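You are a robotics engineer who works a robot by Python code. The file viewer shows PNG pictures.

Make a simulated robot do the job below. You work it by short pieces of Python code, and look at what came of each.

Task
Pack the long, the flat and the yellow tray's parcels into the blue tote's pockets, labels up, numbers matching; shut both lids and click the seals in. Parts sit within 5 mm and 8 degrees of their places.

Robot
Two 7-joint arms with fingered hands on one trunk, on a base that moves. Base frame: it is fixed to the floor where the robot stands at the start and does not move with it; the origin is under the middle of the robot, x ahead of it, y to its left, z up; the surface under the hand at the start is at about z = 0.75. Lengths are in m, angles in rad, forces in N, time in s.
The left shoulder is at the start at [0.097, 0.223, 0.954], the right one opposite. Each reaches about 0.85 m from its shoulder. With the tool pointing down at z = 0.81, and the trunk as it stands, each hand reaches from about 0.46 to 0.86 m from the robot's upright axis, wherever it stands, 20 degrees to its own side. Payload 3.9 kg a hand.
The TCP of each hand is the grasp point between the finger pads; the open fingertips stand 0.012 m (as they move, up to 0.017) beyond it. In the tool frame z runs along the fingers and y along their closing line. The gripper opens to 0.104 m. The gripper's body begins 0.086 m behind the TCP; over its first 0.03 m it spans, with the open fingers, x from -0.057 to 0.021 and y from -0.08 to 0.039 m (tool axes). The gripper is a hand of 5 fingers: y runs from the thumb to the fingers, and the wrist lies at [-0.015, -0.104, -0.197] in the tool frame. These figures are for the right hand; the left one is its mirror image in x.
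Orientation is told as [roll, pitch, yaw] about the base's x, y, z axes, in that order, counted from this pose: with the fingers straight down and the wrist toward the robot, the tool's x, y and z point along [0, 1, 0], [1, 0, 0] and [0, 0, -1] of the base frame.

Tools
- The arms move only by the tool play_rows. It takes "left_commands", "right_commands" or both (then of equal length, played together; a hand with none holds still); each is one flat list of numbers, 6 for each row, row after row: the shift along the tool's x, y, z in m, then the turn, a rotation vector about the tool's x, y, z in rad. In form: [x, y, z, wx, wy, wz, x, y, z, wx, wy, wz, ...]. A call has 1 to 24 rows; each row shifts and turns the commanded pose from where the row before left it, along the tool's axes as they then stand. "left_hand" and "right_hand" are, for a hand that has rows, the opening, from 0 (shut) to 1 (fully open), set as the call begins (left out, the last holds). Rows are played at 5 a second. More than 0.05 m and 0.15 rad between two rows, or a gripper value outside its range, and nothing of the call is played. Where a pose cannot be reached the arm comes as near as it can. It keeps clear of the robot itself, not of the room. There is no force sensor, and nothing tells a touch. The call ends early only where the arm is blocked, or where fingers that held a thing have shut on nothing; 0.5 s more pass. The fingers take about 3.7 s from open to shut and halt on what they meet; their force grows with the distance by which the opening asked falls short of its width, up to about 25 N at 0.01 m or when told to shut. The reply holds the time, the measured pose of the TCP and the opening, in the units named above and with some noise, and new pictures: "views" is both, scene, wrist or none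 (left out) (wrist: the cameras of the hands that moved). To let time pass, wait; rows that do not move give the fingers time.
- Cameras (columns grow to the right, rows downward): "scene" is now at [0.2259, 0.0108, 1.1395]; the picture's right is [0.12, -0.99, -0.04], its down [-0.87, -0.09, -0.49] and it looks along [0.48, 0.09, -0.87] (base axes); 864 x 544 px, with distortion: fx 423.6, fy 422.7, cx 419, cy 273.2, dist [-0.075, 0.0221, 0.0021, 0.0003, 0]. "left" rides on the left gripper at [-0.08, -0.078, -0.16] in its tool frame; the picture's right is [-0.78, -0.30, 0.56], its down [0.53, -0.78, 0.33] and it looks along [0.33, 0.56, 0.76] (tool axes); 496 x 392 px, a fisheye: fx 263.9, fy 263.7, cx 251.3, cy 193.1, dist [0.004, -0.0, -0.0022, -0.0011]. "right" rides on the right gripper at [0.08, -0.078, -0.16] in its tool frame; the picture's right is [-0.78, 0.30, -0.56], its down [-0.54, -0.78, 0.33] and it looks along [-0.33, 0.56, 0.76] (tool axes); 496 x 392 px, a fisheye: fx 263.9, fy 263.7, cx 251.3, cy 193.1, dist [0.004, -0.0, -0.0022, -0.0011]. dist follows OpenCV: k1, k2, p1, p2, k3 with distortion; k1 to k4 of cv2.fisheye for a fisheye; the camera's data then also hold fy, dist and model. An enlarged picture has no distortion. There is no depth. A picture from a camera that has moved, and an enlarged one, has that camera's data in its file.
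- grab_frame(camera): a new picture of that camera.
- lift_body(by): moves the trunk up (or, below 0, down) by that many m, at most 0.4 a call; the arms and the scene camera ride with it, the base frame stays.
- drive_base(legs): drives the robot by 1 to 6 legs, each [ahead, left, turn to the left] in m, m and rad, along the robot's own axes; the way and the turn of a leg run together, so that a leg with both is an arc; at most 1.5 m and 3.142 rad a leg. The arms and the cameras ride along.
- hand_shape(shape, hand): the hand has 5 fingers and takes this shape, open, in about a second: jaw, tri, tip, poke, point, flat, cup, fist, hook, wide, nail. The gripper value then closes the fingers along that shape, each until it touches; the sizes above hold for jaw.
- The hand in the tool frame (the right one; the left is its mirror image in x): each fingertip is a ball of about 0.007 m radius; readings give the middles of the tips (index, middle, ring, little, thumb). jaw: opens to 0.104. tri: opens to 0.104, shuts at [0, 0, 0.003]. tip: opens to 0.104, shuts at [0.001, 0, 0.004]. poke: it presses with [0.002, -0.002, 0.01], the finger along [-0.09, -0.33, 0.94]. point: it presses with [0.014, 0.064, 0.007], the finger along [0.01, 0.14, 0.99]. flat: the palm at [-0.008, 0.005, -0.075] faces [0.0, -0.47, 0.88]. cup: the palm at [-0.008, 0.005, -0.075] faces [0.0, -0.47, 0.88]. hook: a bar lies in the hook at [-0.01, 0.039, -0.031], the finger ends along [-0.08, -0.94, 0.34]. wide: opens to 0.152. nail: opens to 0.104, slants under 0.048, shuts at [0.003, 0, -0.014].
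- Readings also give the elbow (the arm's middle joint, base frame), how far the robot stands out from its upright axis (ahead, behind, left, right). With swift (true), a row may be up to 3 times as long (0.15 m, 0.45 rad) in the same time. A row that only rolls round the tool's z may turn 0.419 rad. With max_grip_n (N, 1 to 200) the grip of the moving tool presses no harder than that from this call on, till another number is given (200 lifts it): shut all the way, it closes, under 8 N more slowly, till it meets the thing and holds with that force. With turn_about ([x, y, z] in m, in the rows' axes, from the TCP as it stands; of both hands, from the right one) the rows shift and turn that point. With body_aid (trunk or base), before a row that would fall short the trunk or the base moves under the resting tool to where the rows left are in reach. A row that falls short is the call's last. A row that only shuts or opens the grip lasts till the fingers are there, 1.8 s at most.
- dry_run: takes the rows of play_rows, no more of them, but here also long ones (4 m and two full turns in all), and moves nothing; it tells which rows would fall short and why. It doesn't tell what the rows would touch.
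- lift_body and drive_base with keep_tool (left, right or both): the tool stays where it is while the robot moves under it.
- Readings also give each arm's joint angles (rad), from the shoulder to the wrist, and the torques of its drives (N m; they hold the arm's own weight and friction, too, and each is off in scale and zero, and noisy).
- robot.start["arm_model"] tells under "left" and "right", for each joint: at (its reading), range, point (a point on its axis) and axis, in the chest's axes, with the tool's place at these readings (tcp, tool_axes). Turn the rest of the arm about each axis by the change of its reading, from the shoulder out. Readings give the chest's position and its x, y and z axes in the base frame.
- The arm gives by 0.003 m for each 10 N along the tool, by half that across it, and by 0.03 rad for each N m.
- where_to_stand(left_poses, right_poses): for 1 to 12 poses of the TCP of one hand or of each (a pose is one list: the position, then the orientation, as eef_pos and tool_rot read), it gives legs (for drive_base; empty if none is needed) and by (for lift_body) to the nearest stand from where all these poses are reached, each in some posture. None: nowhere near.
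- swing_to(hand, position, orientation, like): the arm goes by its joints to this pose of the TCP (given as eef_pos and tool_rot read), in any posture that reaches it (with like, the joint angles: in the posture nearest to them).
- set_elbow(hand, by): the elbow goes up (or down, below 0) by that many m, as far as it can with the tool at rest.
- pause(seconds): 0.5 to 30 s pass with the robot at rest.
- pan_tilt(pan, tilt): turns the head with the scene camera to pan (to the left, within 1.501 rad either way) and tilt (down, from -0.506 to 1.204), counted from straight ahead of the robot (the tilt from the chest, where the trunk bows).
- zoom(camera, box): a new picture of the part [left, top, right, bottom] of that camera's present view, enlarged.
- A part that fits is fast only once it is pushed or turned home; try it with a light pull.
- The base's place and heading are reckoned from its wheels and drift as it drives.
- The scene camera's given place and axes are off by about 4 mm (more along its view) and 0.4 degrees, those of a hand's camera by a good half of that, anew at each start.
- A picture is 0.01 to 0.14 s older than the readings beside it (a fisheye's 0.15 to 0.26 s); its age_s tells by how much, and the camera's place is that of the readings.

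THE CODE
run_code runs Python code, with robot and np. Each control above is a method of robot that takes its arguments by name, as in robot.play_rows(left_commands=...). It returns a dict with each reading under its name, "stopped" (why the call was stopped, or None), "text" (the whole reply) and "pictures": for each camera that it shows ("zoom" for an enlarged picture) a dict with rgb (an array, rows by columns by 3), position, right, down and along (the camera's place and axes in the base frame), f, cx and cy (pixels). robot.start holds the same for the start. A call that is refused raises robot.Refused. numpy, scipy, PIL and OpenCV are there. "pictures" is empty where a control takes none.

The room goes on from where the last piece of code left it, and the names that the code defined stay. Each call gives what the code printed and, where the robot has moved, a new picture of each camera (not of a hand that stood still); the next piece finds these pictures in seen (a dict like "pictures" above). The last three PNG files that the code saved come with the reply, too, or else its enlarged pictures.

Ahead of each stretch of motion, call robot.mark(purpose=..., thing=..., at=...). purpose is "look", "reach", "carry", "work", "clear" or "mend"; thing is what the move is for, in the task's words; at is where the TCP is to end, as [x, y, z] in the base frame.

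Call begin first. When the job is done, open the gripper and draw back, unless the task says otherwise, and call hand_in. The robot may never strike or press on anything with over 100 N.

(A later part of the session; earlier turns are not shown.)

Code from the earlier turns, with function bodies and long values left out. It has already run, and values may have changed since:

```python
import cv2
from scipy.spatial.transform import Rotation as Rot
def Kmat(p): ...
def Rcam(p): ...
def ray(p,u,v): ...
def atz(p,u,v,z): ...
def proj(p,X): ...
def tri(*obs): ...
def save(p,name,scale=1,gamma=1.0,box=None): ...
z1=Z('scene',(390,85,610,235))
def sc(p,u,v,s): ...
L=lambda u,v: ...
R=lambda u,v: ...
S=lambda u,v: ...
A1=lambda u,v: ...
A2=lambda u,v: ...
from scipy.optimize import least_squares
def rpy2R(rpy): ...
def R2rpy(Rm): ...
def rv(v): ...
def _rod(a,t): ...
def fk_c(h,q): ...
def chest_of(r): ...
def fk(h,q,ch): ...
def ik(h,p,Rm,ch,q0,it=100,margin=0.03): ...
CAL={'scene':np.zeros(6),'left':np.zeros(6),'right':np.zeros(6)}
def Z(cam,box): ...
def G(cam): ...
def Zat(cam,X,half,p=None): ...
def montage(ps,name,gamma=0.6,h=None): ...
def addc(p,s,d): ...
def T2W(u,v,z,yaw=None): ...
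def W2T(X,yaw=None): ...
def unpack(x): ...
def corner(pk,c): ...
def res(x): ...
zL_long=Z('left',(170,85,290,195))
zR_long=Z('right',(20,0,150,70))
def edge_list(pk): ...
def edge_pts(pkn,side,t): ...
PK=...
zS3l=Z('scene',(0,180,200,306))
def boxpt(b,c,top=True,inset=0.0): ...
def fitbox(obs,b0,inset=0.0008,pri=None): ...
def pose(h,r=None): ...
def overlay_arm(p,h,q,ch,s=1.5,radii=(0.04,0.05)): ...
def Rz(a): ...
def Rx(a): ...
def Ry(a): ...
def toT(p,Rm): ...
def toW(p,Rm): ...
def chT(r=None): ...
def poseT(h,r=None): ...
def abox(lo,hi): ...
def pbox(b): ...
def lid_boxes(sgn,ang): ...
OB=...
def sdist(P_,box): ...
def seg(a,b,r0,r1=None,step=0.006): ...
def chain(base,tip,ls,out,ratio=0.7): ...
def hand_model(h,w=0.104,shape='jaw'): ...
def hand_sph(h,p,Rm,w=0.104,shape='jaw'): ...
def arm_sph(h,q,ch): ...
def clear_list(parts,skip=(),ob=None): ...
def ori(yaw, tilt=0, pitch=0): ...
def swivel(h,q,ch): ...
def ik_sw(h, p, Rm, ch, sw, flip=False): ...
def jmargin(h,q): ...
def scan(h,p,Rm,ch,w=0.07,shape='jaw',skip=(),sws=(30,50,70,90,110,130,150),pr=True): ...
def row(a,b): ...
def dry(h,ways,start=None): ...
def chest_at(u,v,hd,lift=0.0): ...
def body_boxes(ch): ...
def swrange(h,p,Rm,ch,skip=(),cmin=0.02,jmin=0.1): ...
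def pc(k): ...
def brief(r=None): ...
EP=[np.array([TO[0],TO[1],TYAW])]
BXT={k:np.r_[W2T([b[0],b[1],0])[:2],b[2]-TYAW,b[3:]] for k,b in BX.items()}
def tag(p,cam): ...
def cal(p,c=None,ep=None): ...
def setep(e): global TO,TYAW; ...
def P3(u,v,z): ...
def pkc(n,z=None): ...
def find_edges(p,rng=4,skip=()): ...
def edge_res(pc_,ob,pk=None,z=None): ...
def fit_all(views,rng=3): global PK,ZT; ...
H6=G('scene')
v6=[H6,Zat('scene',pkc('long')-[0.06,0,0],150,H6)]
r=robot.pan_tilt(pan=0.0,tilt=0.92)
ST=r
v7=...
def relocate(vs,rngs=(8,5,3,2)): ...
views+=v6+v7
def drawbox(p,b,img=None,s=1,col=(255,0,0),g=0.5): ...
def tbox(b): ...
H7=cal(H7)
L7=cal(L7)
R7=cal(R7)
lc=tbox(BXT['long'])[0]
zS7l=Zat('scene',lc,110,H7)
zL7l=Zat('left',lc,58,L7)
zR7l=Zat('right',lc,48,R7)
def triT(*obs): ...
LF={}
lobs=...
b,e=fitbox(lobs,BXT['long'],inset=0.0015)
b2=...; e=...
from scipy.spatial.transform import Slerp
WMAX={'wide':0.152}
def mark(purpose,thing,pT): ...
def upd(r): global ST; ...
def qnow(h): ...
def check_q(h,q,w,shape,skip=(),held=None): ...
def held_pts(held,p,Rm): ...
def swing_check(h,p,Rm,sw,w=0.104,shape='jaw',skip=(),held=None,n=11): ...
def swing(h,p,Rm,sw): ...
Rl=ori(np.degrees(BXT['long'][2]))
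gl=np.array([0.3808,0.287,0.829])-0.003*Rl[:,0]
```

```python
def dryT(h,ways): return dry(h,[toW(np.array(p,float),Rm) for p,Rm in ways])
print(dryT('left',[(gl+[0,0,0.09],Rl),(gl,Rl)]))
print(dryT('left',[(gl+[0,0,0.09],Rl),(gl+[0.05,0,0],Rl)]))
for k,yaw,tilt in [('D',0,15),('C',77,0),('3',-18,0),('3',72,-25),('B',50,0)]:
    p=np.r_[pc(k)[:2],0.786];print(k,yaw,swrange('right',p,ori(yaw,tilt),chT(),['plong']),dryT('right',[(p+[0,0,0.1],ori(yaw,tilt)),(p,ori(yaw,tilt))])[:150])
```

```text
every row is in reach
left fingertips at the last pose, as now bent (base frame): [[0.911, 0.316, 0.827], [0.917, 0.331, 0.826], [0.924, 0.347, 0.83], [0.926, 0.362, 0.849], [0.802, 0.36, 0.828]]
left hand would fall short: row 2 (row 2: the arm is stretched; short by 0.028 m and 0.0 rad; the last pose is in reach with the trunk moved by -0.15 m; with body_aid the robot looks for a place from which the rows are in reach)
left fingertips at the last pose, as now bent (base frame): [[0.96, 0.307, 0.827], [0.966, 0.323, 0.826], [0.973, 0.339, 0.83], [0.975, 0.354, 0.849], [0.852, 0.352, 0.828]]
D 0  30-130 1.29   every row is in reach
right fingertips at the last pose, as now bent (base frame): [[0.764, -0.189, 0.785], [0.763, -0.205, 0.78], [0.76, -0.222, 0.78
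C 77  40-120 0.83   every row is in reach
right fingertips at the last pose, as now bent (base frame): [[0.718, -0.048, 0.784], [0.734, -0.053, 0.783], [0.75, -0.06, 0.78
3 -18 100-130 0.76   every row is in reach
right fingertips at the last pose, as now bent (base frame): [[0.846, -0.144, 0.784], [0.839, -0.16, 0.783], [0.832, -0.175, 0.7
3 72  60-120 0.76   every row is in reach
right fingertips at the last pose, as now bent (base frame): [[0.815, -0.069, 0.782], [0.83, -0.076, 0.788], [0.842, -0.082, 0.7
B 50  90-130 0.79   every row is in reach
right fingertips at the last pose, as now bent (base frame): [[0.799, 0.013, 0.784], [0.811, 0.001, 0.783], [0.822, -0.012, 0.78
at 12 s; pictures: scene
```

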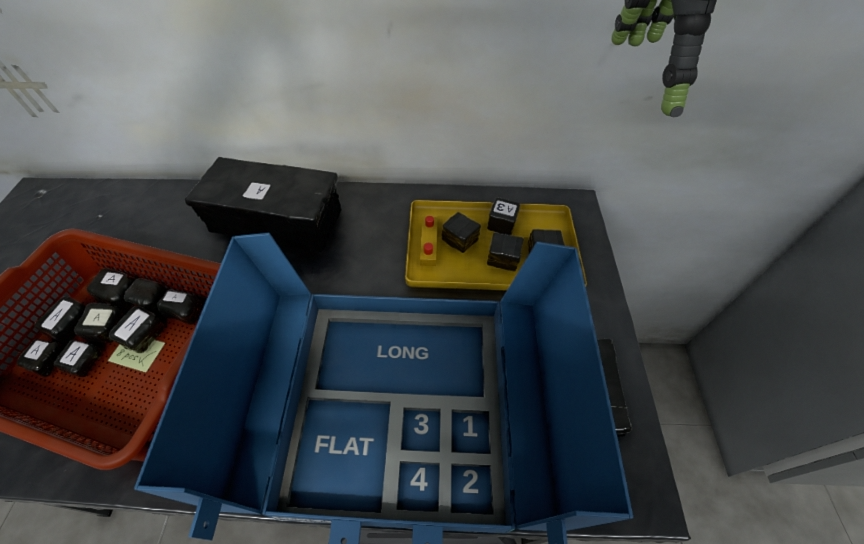

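```python
mark("reach","long parcel",gl)
upd(robot.hand_shape(shape='wide',hand='left'));print(ST['left_fingertips'])
r=swing('left',gl+[0,0,0.075],Rl,100);brief();print(ST['left_fingertips'],ST['left_joint torques'])
H8=G('scene');L8=G('left')
za=Zat('scene',gl+[-0.02,0,0.08],140,H8);zb_=Z('left',(130,110,370,370))
save(drawbox(za,BXT['long'],s=1.5),'a.png');save(drawbox(zb_,BXT['long'],s=2),'b.png')
```

```text
[[-0.0058, 0.0821, -0.0129], [0.0113, 0.0811, -0.0123], [0.028, 0.0786, -0.0131], [0.0436, 0.0725, -0.0341], [0.0004, -0.0832, -0.014]]
left T [0.3816 0.2838 0.9031] rpy [  0.1  -0.1 -10. ] w 0.1515 wide sw 96 q [ 1.457  0.618 -1.653  0.874  1.55  -0.73   0.058]
right T [ 0.1454 -0.2206  1.2212] rpy [0.2 0.2 2.7] w 0.1039 jaw sw 62 q [ 1.644  0.74  -0.833  1.995  1.279 -2.009  1.03 ]
t 14.9 chestT [-0.3109 -0.0508  1.1988] base [0.1399, 0.1177, -0.115]
[[-0.0061, 0.0835, -0.0142], [0.0104, 0.0836, -0.0126], [0.0277, 0.0839, -0.0175], [0.0454, 0.076, -0.0349], [0.0005, -0.0832, -0.0155]] [16.85, 1.54, 6.62, -0.44, 0.04, 1.07, 0.04]
at 15 s; pictures: scene, left, a.png, b.png
```

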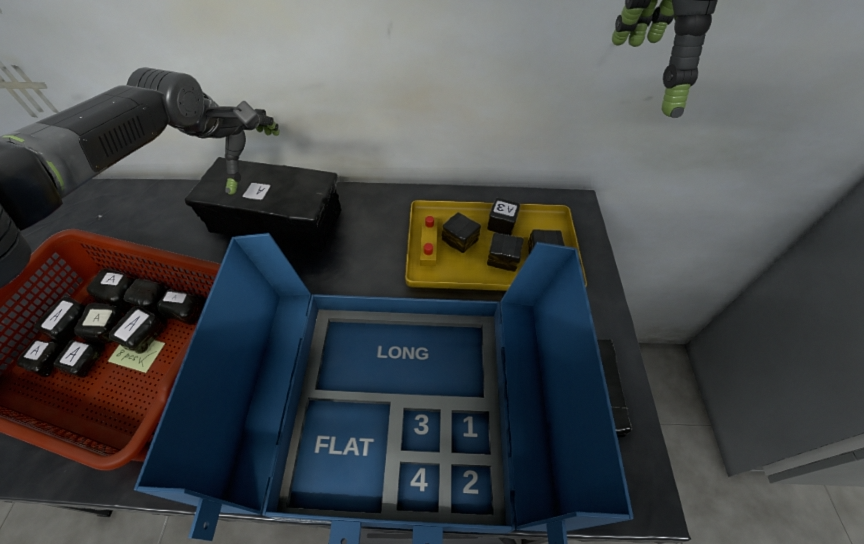

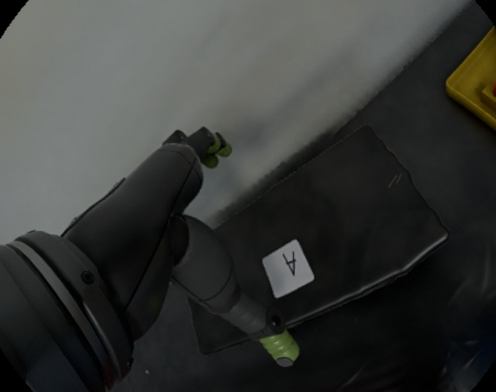

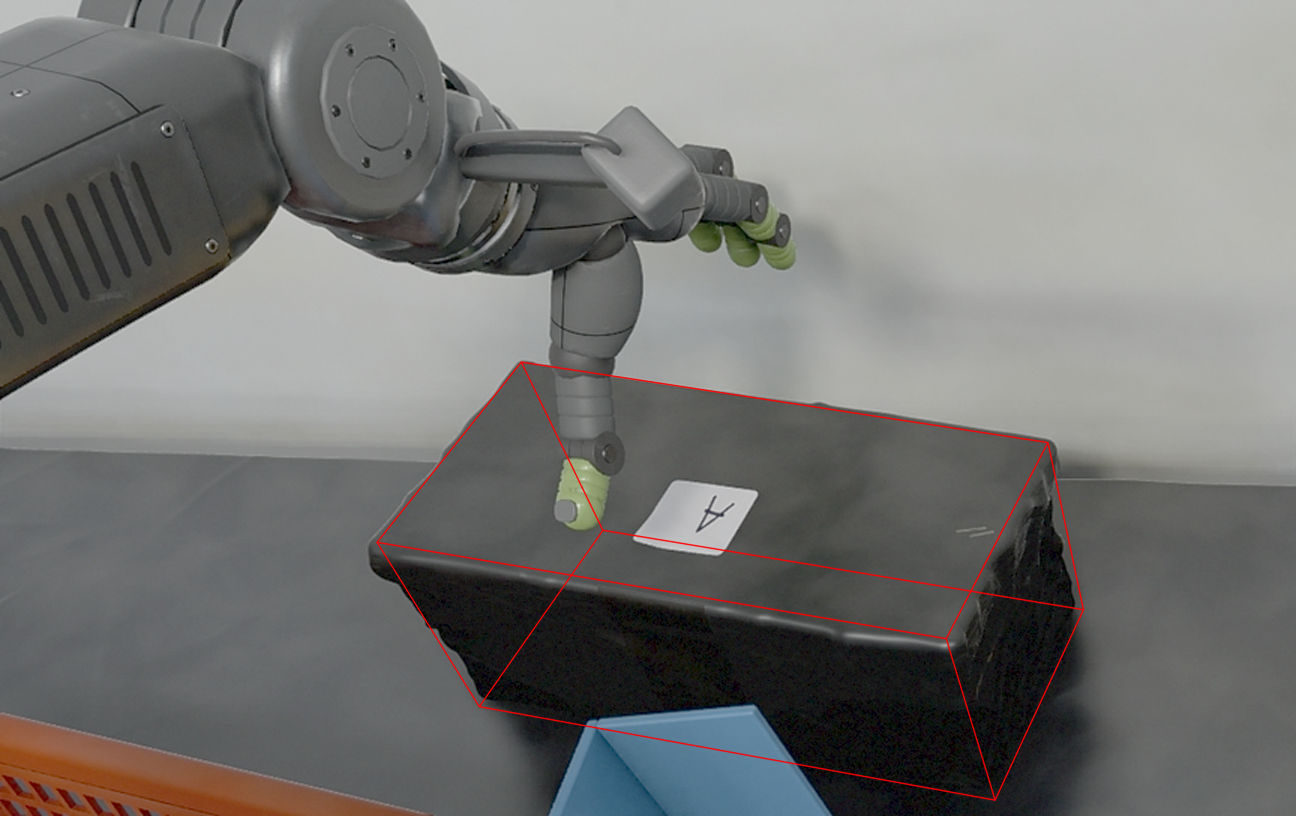

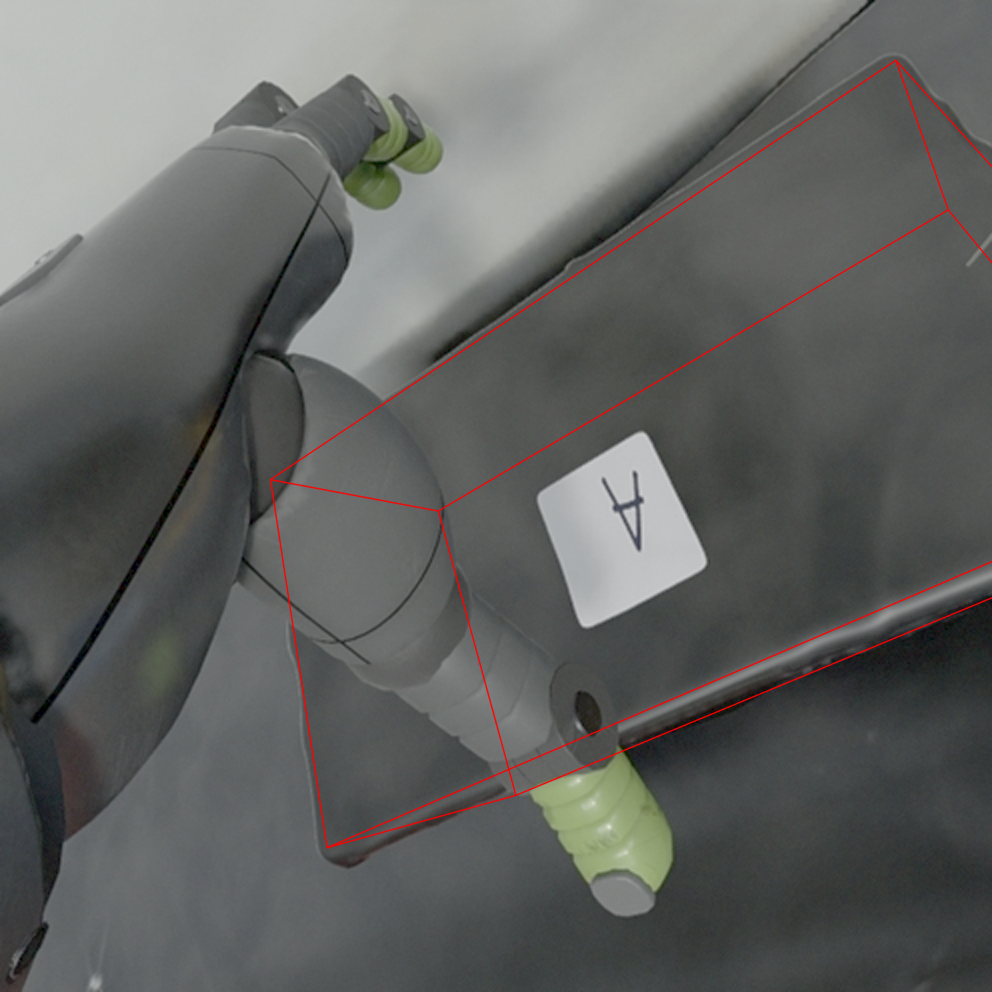

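```python
p,Rm=poseT('left')
for k,a,b in [('iPIP',(761,203),(368,98)),('iDIP',(783,230),(411,115)),('mPIP',(722,167),(283,103)),('tIP',(609,454),(588,712)),('tnail',(565,511),(623,893)),('tMCP',(582,356),(412,628)),('tcross',(565,333),(341,642)),('apex',(697,531),(640,550)),('f1',(714,497),(604,480)),('f2',(733,504),(636,472))]:
    X,e=triT((za,1.5,*a),(zb_,2,*b));print(k,(X-p)@Rm,X,np.round(np.array(e)*1000,1))
for k,uv in [('apex',(640,550)),('foot1',(604,480)),('foot2',(636,472)),('scr1',(968,265))]:print(k,atz(*sc(zb_,*uv,2),0.854),LF[k])
```

```text
iPIP [-0.0213  0.0596 -0.0552] [0.4366 0.2525 0.9583] [0.3 0.3]
iDIP [-0.0199  0.0704 -0.0349] [0.4475 0.252  0.9381] [0.1 0.1]
mPIP [-0.0082  0.0607 -0.0683] [0.4399 0.2652 0.9715] [0.1 0.1]
tIP [-0.0092 -0.0661 -0.0282] [0.3149 0.2862 0.9312] [0.6 0.6]
tnail [-0.0007 -0.091  -0.0202] [0.2919 0.2989 0.9232] [0.4 0.4]
tMCP [-0.0016 -0.0492 -0.059 ] [0.3328 0.2908 0.962 ] [0.5 0.5]
tcross [ 0.0021 -0.0494 -0.0693] [0.3332 0.2944 0.9724] [0.5 0.5]
apex [ 0.0008 -0.0268  0.0487] [0.3554 0.2893 0.8544] [0.2 0.2]
f1 [ 0.0034 -0.0048  0.0496] [0.3775 0.2881 0.8535] [0.5 0.5]
f2 [-0.0066 -0.0074  0.0493] [0.3732 0.2786 0.8538] [0.4 0.4]
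apex [0.3556 0.2892 0.854 ] [0.3551 0.2893 0.854 ]
foot1 [0.3775 0.2875 0.854 ] [0.3773 0.2875 0.8538]
foot2 [0.3733 0.2782 0.854 ] [0.3726 0.2783 0.854 ]
scr1 [0.3609 0.1793 0.854 ] [0.3598 0.1791 0.8538]
at 15 s; pictures: none, as the robot has not moved
```

```python
def path(ways,vmax=0.04,wmax=0.13,blend=0.04,nmin=1,n=None,ease=True):
    # ways: list of (p,R) in T, first is the start; corners are rounded; returns the poses of the rows
    ps=np.array([w[0] for w in ways],float);Rs=Rot.from_matrix(np.array([w[1] for w in ways]))
    dl=np.array([max(np.linalg.norm(ps[i+1]-ps[i])/vmax,(Rs[i].inv()*Rs[i+1]).magnitude()/wmax,1e-6) for i in range(len(ps)-1)])
    s=np.r_[0,np.cumsum(dl)];N=600;t=np.linspace(0,s[-1],N)
    Pp=np.stack([np.interp(t,s,ps[:,k]) for k in range(3)],1);Q=Slerp(s,Rs)(np.clip(t,0,s[-1])).as_quat()
    for i in range(1,N):
        if Q[i]@Q[i-1]<0:Q[i]*=-1
    if len(ways)>2 and blend>0:
        k=int(min(blend/vmax/s[-1]*N,N//2-1))
        if k>0:
            def sm(A):
                E=np.vstack([2*A[0]-A[k:0:-1],A,2*A[-1]-A[-2:-k-2:-1]]);c=np.cumsum(np.vstack([np.zeros(A.shape[1]),E]),0);return (c[2*k+1:]-c[:-2*k-1])/(2*k+1)
            Pp=sm(Pp);Q=sm(Q)
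    Rq=Rot.from_quat(Q)
    d=np.maximum(np.linalg.norm(np.diff(Pp,axis=0),axis=1)/vmax,(Rq[:-1].inv()*Rq[1:]).magnitude()/wmax)+1e-9;s2=np.r_[0,np.cumsum(d)]
    def wts(m): i=np.arange(m);return np.minimum(1,np.minimum(i+0.8,m-i-0.4)/2.0) if ease else np.ones(m)
    m=n or max(nmin,1)
    while n is None and wts(m).sum()<s2[-1]:m+=1
    tt=np.clip(np.cumsum(wts(m))/wts(m).sum()*s2[-1],0,s2[-1])
    Po=np.stack([np.interp(tt,s2,Pp[:,k]) for k in range(3)],1);Ro=Slerp(s2,Rq)(tt).as_matrix()
    return [(Po[i],Ro[i]) for i in range(m)]
def rows_of(start,poses):
    out=[];cur=start
    for q in poses:out.append(row(cur,q));cur=q
    return np.array(out)
def check_path(h,poses,sw,w=0.104,shape='jaw',skip=(),held=None,every=1):
    sws=np.linspace(*sw,len(poses)) if isinstance(sw,tuple) else [sw]*len(poses);c=chT();bb=body_boxes(c)
    for i,(p,Rm) in enumerate(poses):
        if i%every and i!=len(poses)-1:continue
        q=ik_sw(h,p,Rm,c,sws[i])
        if q is None:print(i,'unreachable');continue
        hs=hand_sph(h,p,Rm,w,shape);A=arm_sph(h,q,c)
        print(i,p,'j%.2f'%jmargin(h,q),clear_list(hs,skip)[0],clear_list(A,skip)[0],clear_list({'held':held_pts(held,p,Rm)},skip)[0] if held is not None else '','body %.3f'%clear_list({**hs,'f':A['fore']},ob=bb)[0][0])
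CMD={}
def play(plan,grip=None,start=None,**kw):
    # plan: {hand: list of poses in T}; grip: {hand: width in m}
    n=max(len(v) for v in plan.values());R_={}
    for h,poses in plan.items():
        st=(start or {}).get(h) or poseT(h);r_=rows_of(st,poses);R_[h]=np.vstack([r_,np.zeros((n-len(r_),6))]);CMD[h]=poses[-1]
    k=int(np.ceil(n/24));cuts=np.linspace(0,n,k+1).round().astype(int)
    for a,b in zip(cuts[:-1],cuts[1:]):
        args={h+'_commands':[float(x) for x in v[a:b].ravel()] for h,v in R_.items()}
        if a==0:
            for h,w in (grip or {}).items():args[h+'_hand']=float(np.clip(w/WMAX.get(ST[h+'_shape'],0.104),0,1))
        r=upd(robot.play_rows(**args,**kw))
        if r['stopped']:print('STOPPED',r['stopped']);break
    return r
def go(h,ways,w=None,start=None,vmax=0.04,wmax=0.13,blend=0.04,nmin=1,**kw):
    st=start or poseT(h);ways=[(np.array(p,float),Rm) for p,Rm in ways]
    return play({h:path([st]+ways,vmax,wmax,blend,nmin)},None if w is None else {h:w},{h:st},**kw)
def grip(h,w,n=1,**kw):
    return upd(robot.play_rows(**{h+'_commands':[0.0]*(6*n),h+'_hand':float(np.clip(w/WMAX.get(ST[h+'_shape'],0.104),0,1))},**kw))
r=go('left',[(np.r_[gl[:2],0.852],Rl)],w=0.135,vmax=0.02);brief();print(ST['left_fingertips'])
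H8=G('scene');za=Zat('scene',gl+[-0.01,0,0.06],100,H8);zb_=Z('left',(130,110,370,370))
save(za,'a.png',1.5,0.5);save(zb_,'b.png',2,0.5)
```

```text
left T [0.3793 0.2831 0.8541] rpy [  0.1   0.1 -10.6] w 0.1351 wide sw 95 q [ 1.358  0.571 -1.614  0.778  1.566 -0.665 -0.023]
right T [ 0.1455 -0.2204  1.2212] rpy [0.2 0.2 2.7] w 0.1039 jaw sw 62 q [ 1.644  0.738 -0.833  1.995  1.279 -2.009  1.03 ]
t 17.0 chestT [-0.3108 -0.0507  1.1988] base [0.14, 0.1177, -0.115]
[[-0.006, 0.0735, -0.0069], [0.0102, 0.0744, -0.0051], [0.0278, 0.0752, -0.01], [0.044, 0.0708, -0.0303], [-0.0001, -0.0763, -0.0065]]
at 17 s; pictures: scene, left, a.png, b.png
```

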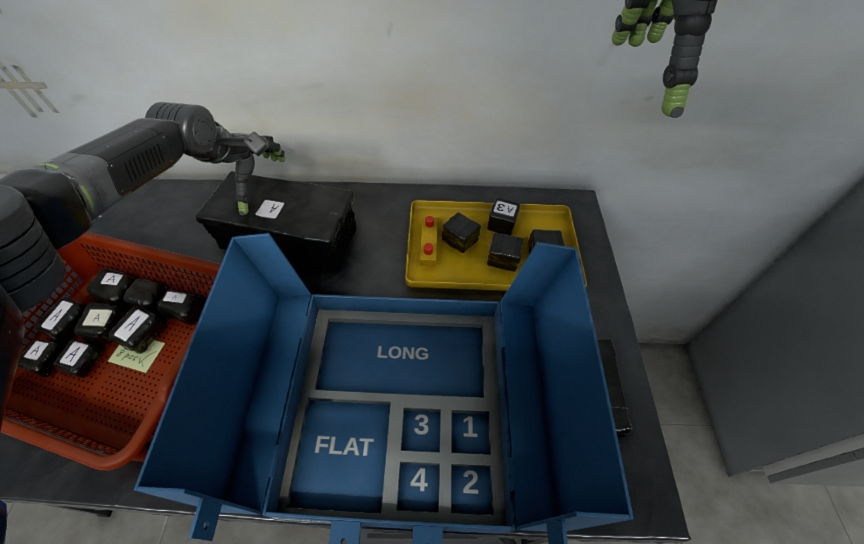

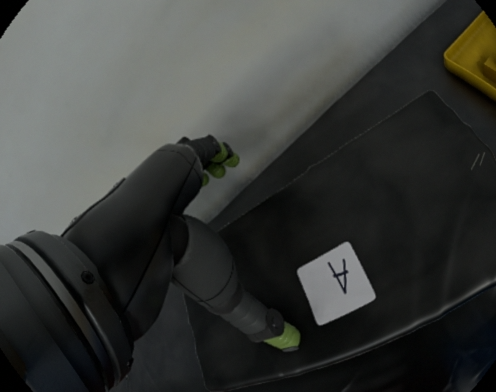

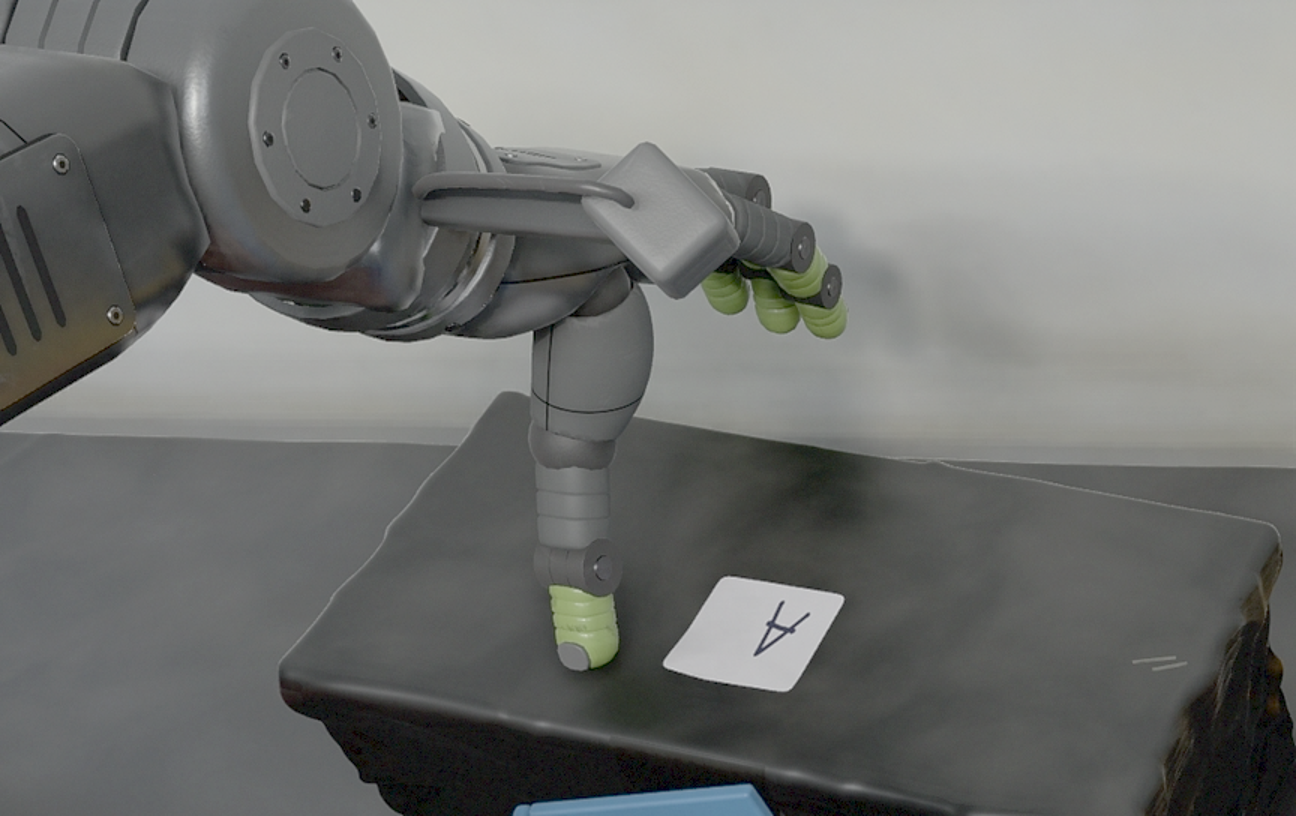

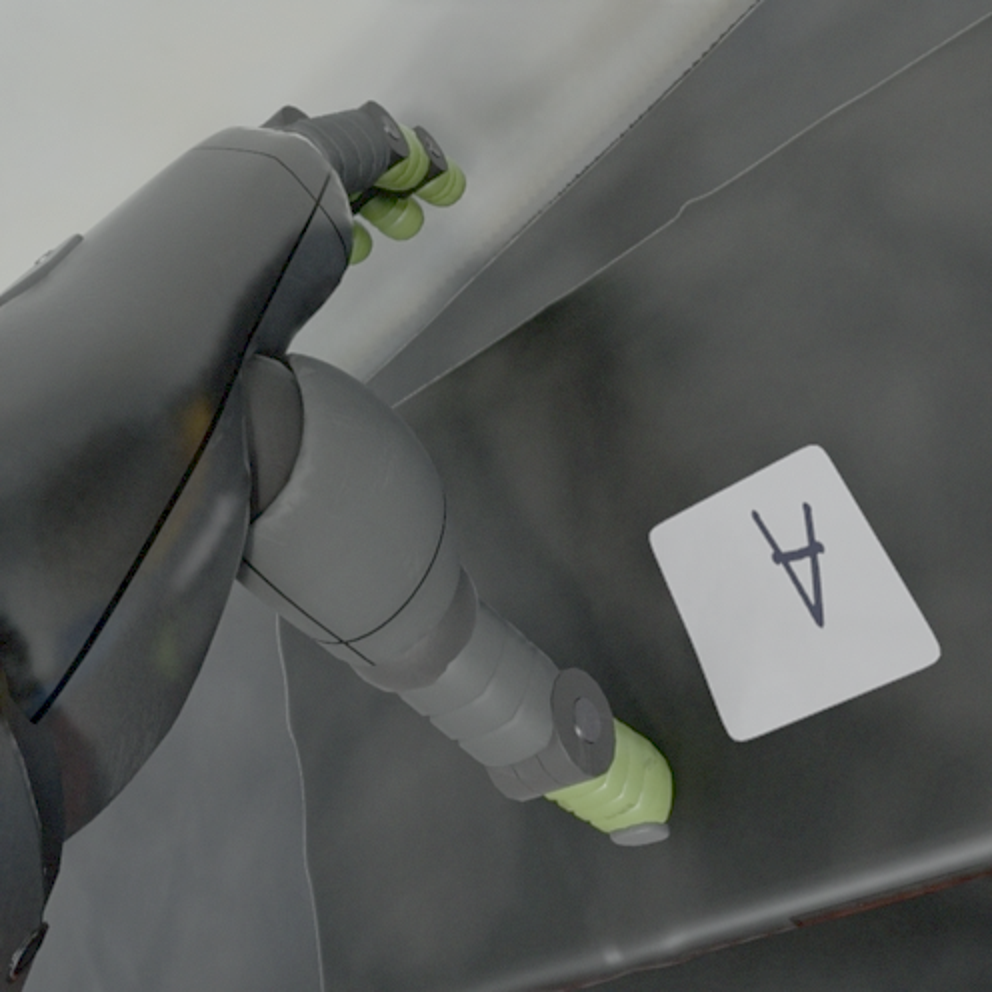

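```python
print(ST['text'])
p,Rm=poseT('left')
for k,a,b in [('iPIP',(803,248),(392,131)),('iDIP',(832,288),(436,153)),('tIP',(602,567),(586,720)),('tnail',(573,657),(640,834)),('apex',(756,654),(821,626)),('f1',(781,602),(756,514)),('f2',(808,614),(807,505))]:
    X,e=triT((za,1.5,*a),(zb_,2,*b));print(k,(X-p)@Rm,X,np.round(np.array(e)*1000,1))
print(LF)
print(rows_of((np.array([0.3816,0.2838,0.9031]),Rl),path([(np.array([0.3816,0.2838,0.9031]),Rl),(np.r_[gl[:2],0.852],Rl)],0.02)))
zc=Zat('scene',[0.35,0.26,0.82],120);zd=Zat('right',[0.35,0.26,0.84],50)
save(zc,'a.png',1.5,0.45);save(zd,'b.png',2,0.45)
```

```text
clock: 17.0
left_eef_pos: [0.8581, 0.34, 0.8541]
left_tool_rot: [0.001, 0.001, -0.347]
left_gripper_width: 0.1351
left_shape: wide
left_fingertips: [[-0.006, 0.0735, -0.0069], [0.0102, 0.0744, -0.0051], [0.0278, 0.0752, -0.01], [0.044, 0.0708, -0.0303], [-0.0001, -0.0763, -0.0065]]
left_joint angles: [1.358, 0.571, -1.614, 0.778, 1.566, -0.665, -0.023]
left_joint torques: [17.02, 1.94, 6.11, -0.31, 0.13, 0.87, 0.0]
left_elbow: [0.4812, 0.4653, 1.1327]
right_eef_pos: [0.5458, -0.1189, 1.2212]
right_tool_rot: [0.003, 0.003, -0.116]
right_gripper_width: 0.1039
right_shape: jaw
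right_fingertips: [[0.0063, 0.0582, 0.003], [-0.0116, 0.06, 0.0041], [-0.0284, 0.0589, 0.0003], [-0.0434, 0.057, -0.0193], [0.0004, -0.0599, 0.0021]]
right_joint angles: [1.644, 0.738, -0.833, 1.995, 1.279, -2.009, 1.03]
right_joint torques: [13.14, -0.55, 5.55, -1.11, -0.69, 0.45, 0.04]
right_elbow: [0.3619, -0.3396, 1.2255]
left joints allow a turn about the tool's z of: [0.349, -1.396]
trunk travel left (down, up): [-0.314, 0.077]
robot x, y, heading: [0.14, 0.1177, -0.115]
stands out: [0.776, 0.358, 0.445, 0.51]
chest position: [0.123, 0.1225, 1.1988]
chest axes: [[0.9928, -0.1171, -0.0249], [0.1171, 0.9931, -0.0002], [0.0247, -0.0027, 0.9997]]
head pan, tilt: [-0.002, 0.918]
iPIP [-0.0117  0.0667 -0.0409] [0.4428 0.2593 0.8949] [0.3 0.3]
iDIP [-0.0089  0.0782 -0.0161] [0.4546 0.26   0.8701] [0.2 0.2]
tIP [-0.0051 -0.0645 -0.0276] [0.3151 0.2898 0.8817] [0.9 0.9]
tnail [ 0.0025 -0.0822 -0.0075] [0.2989 0.3006 0.8617] [1.1 1.1]
apex [-0.0417 -0.0623  0.0016] [0.3105 0.2535 0.8525] [1.4 1.4]
f1 [-0.0395 -0.0397  0.0027] [0.333  0.2515 0.8514] [0.8 0.8]
f2 [-0.0492 -0.0424  0.003 ] [0.3287 0.2425 0.8511] [0.8 0.8]
{'apex': array([0.3551, 0.2893, 0.854 ]), 'foot1': array([0.3773, 0.2875, 0.8538]), 'foot2': array([0.3726, 0.2783, 0.854 ]), 'scr1': array([0.3598, 0.1791, 0.8538]), 'scr2': array([0.3604, 0.1633, 0.8537])}
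[[ 0.     -0.0002  0.006   0.      0.     -0.    ]
 [ 0.     -0.0004  0.0135  0.      0.      0.    ]
 [ 0.     -0.0004  0.015   0.      0.      0.    ]
 [ 0.     -0.0003  0.012   0.      0.      0.    ]
 [ 0.     -0.0001  0.0045  0.      0.      0.    ]]
at 17 s; pictures: a.png, b.png
```

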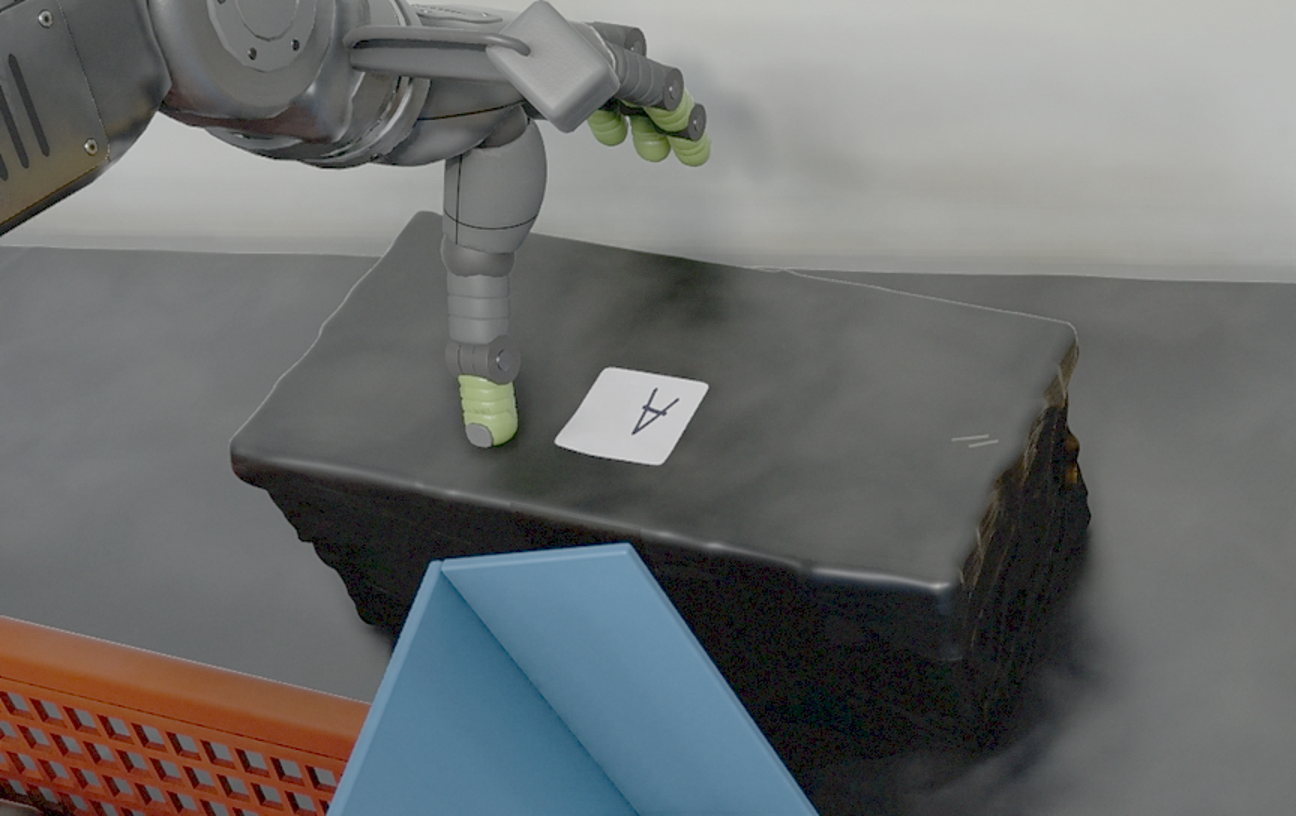

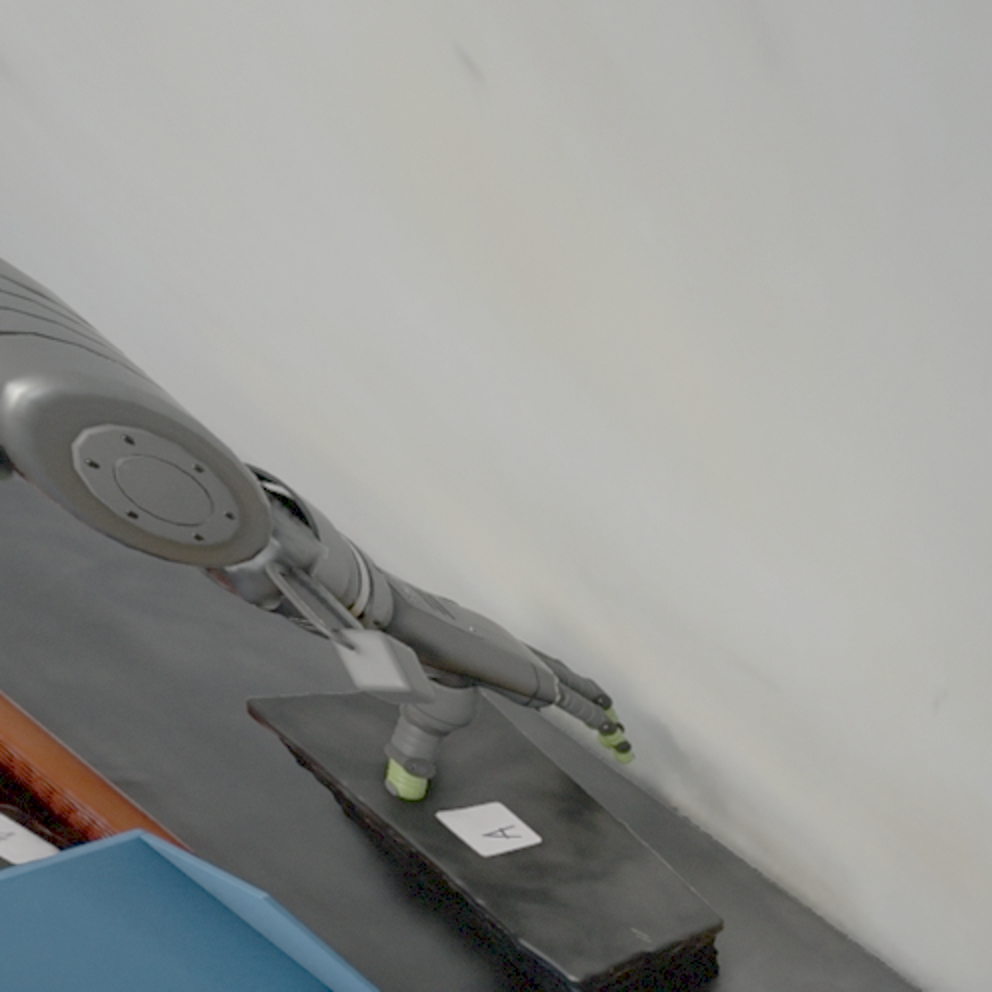

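```python
def rigid2d(A,B):
    A=np.array(A)[:,:2];B=np.array(B)[:,:2];a=A-A.mean(0);b=B-B.mean(0);th=np.arctan2((a[:,0]*b[:,1]-a[:,1]*b[:,0]).sum(),(a*b).sum());R2=Rz(th)[:2,:2];t=B.mean(0)-R2@A.mean(0)
    return th,t,np.abs(A@R2.T+t-B).max()
def moved(b,th,t): b=b.copy();b[:2]=Rz(th)[:2,:2]@b[:2]+t;b[2]+=th;return b
ks=['apex','foot1','foot2','scr1','scr2']
for p,s,uv in [(za,1.5,[(756,654),(781,602),(808,614),(1133,661),(1186,663)]),(zc,1.5,[(633,433),(655,389),(678,399),(952,439),(997,441)]),(zb_,2,[(821,626),(756,514),(807,505)])]:
    th,t,e=rigid2d([LF[k] for k in ks[:len(uv)]],[atz(*sc(cal(p),*q,s),0.854) for q in uv]);print(moved(BXT['long'],th,t),e)
c,Rb,hs=tbox(BXT['long']);LFb={k:(LF[k]-c)@Rb for k in ks}
H8=G('scene');zt8=Zat('scene',[0.33,-0.16,0.78],100,H8);img=None
for k in 'BCD3':img=drawbox(zt8,BXT[k],img,s=1.5)
save(img,'a.png')
zq=Zat('scene',pkc('long')-[0.07,0,0],170,H8);o=find_edges(zq,3);print(len(o),np.sqrt(np.mean(edge_res(zq,o)**2)))
```

```text
[ 0.3346  0.2488 -0.2006  0.1215  0.2555  0.75    0.854 ] 0.0004562074223654067
[ 0.3347  0.2488 -0.2022  0.1215  0.2555  0.75    0.854 ] 0.00044663818744983264
[ 0.3356  0.2513 -0.2049  0.1215  0.2555  0.75    0.854 ] 0.0003643890824913121
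130 0.767558327997961
at 17 s; pictures: a.png
```

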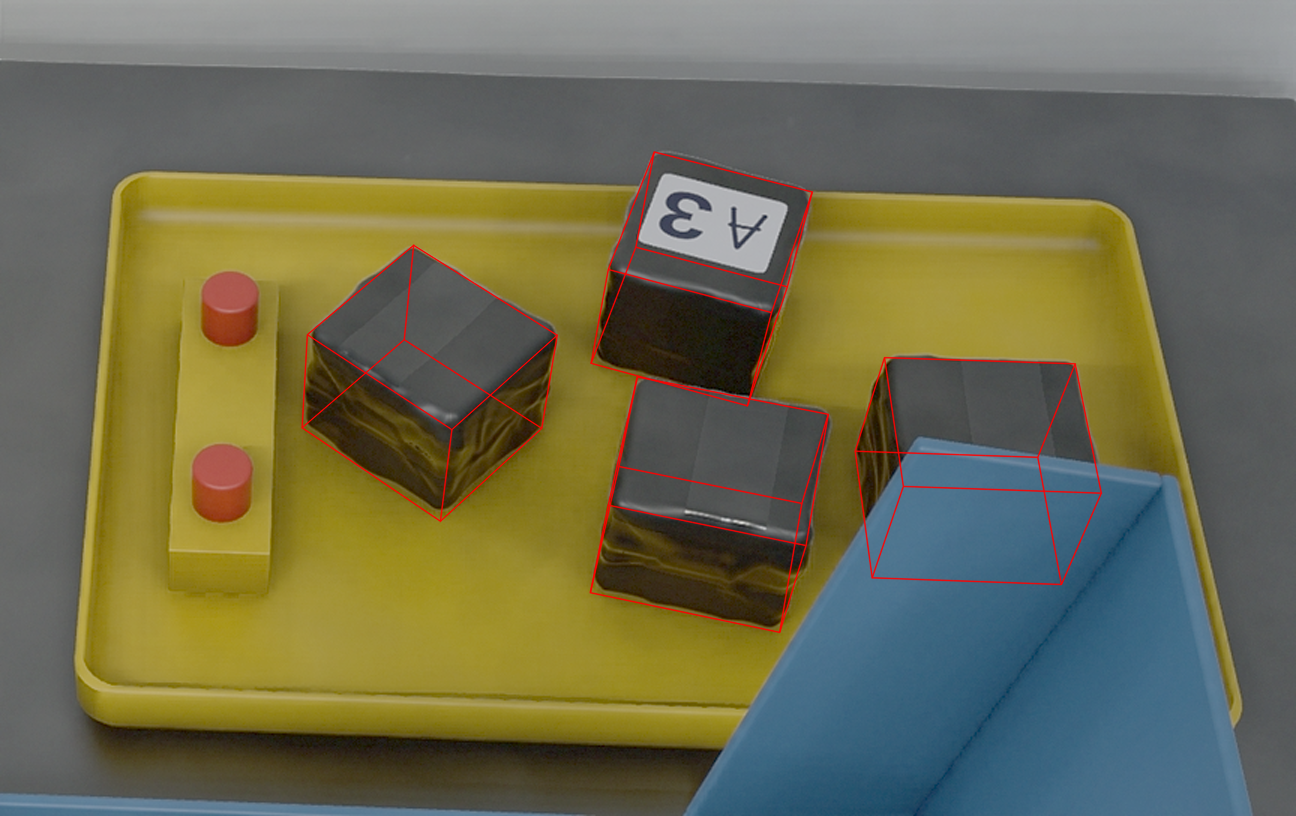

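```python
BXT['long']=np.array([0.3348,0.2492,-0.202,0.1215,0.2555,0.75,0.854]);OB['plong']=tbox(BXT['long'])
Rl=ori(np.degrees(BXT['long'][2]));gl=np.r_[BXT['long'][:2],0.8415]-0.002*Rl[:,0]
p0,R0_=poseT('left')
mark("reach","long parcel",gl)
r=go('left',[(p0+[-0.002,-0.002,0.022],R0_),(gl+[0,0,0.033],Rl),(gl+[0,0,0.018],Rl)],w=0.139,vmax=0.02,blend=0.012);brief();print(ST['left_fingertips'])
H8=G('scene');za=Zat('scene',gl+[-0.01,0,0.02],120,H8);zb_=Z('left',(130,110,400,392))
save(drawbox(za,BXT['long'],s=1.5),'a.png');save(drawbox(zb_,BXT['long'],s=2),'b.png')
```

```text
left T [0.3346 0.2483 0.8604] rpy [ -0.3  -0.1 -11.1] w 0.1389 wide sw 100 q [ 1.426  0.717 -1.747  1.183  1.321 -0.637  0.389]
right T [ 0.1457 -0.2203  1.2211] rpy [0.2 0.2 2.7] w 0.1039 jaw sw 62 q [ 1.646  0.738 -0.833  1.993  1.279 -2.009  1.03 ]
t 18.6 chestT [-0.3109 -0.0506  1.1984] base [0.14, 0.1177, -0.115]
[[-0.0056, 0.0763, -0.008], [0.0113, 0.0764, -0.0081], [0.0283, 0.0768, -0.0109], [0.044, 0.0728, -0.0314], [-0.0004, -0.0781, -0.0093]]
at 19 s; pictures: scene, left, a.png, b.png
```

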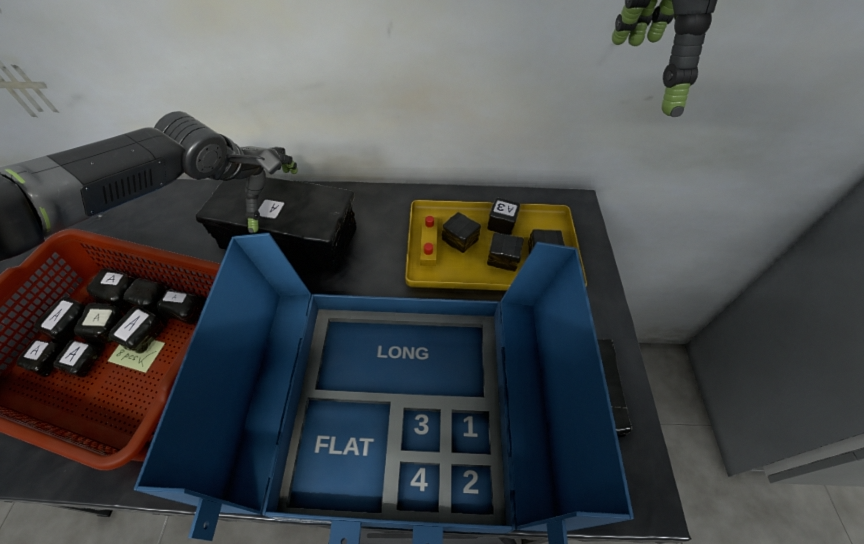

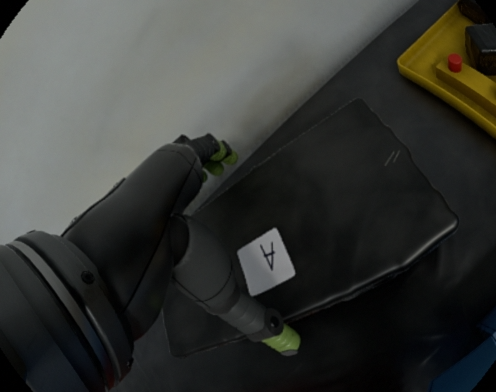

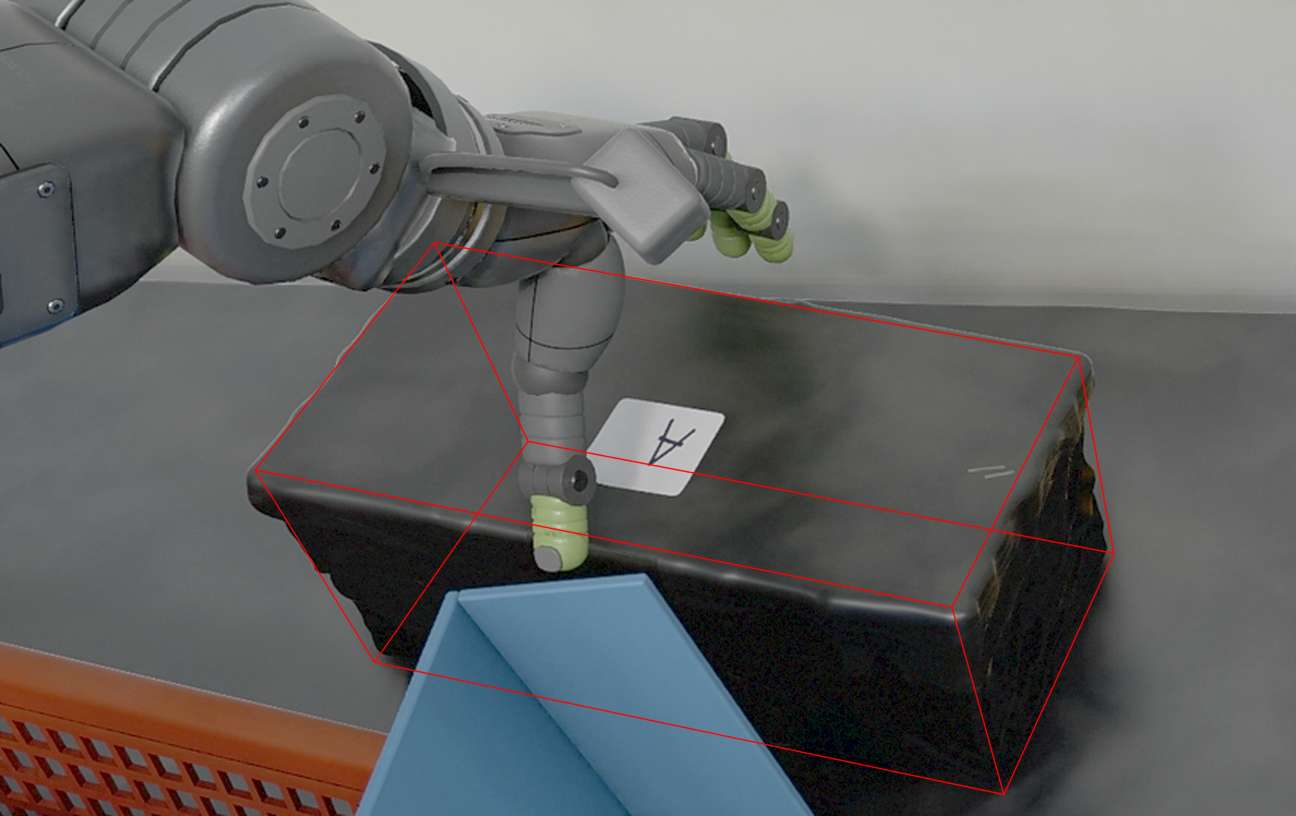

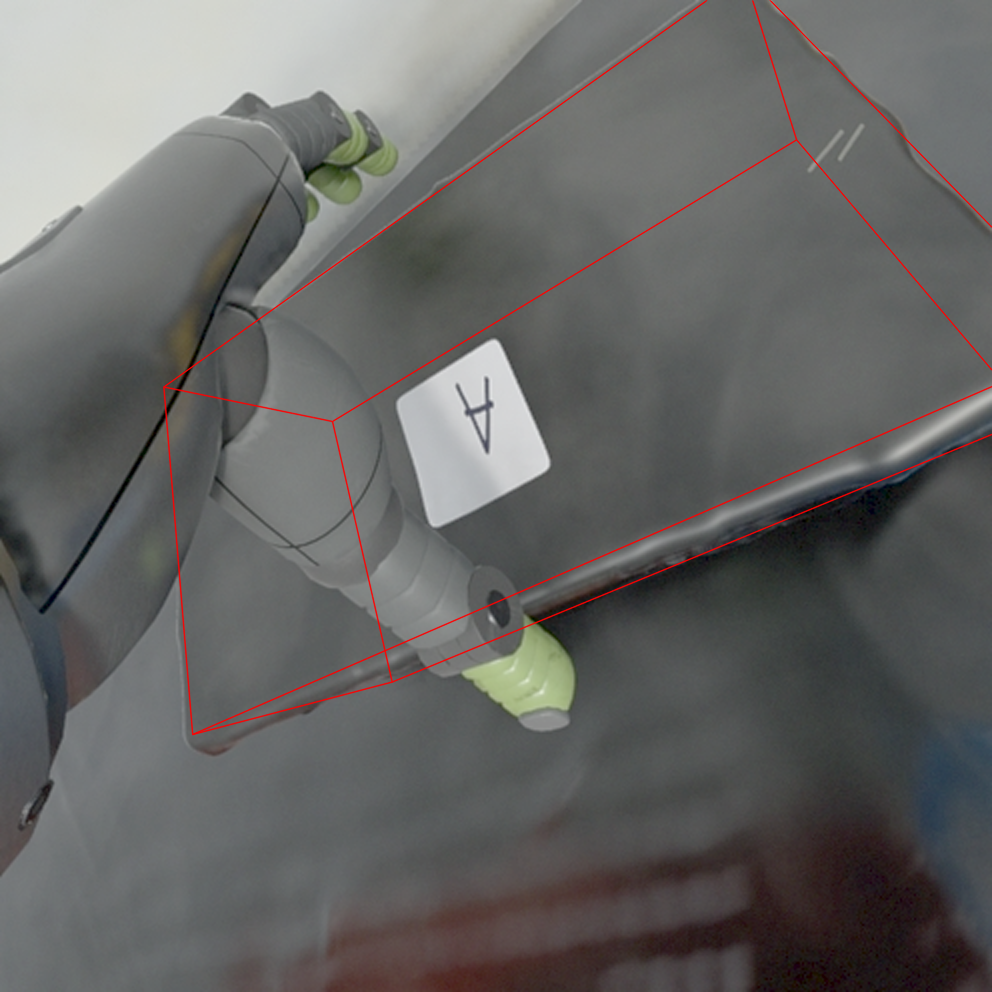

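```python
tq0=np.array(ST['left_joint torques'])
r=go('left',[(gl,Rl)],vmax=0.02);brief()
r=grip('left',0.109,n=1);brief();print(ST['left_fingertips'],ST['left_joint torques'],tq0)
H8=G('scene');za=Zat('scene',gl+[-0.01,0,0.02],120,H8);zb_=Z('left',(130,110,400,392))
save(drawbox(za,BXT['long'],s=1.5),'a.png');save(drawbox(zb_,BXT['long'],s=2),'b.png')
```

```text
left T [0.3325 0.2465 0.8401] rpy [  0.2   0.2 -11.6] w 0.1389 wide sw 100 q [ 1.389  0.698 -1.747  1.15   1.309 -0.607  0.375]
right T [ 0.1455 -0.2204  1.2211] rpy [0.2 0.2 2.7] w 0.1039 jaw sw 62 q [ 1.646  0.738 -0.833  1.993  1.279 -2.009  1.03 ]
t 19.6 chestT [-0.3109 -0.0507  1.1984] base [0.1399, 0.1177, -0.115]
left T [0.3331 0.2473 0.8422] rpy [  0.1  -0.1 -11.9] w 0.125 wide sw 100 q [ 1.389  0.7   -1.744  1.152  1.312 -0.606  0.368]
right T [ 0.1452 -0.2204  1.2212] rpy [0.2 0.2 2.7] w 0.1039 jaw sw 62 q [ 1.646  0.738 -0.833  1.993  1.279 -2.009  1.03 ]
t 20.9 chestT [-0.3117 -0.0509  1.2   ] base [0.14, 0.1177, -0.115]
[[-0.0058, 0.0702, -0.0035], [0.0109, 0.0699, -0.0026], [0.0282, 0.0702, -0.0063], [0.0435, 0.0602, -0.0224], [-0.0001, -0.0708, -0.0043]] [12.96, 1.67, 6.44, -0.67, 0.18, 0.42, -0.02] [15.18  0.92  8.34 -0.91  0.02  0.93 -0.03]
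at 21 s; pictures: scene, left, a.png, b.png
```

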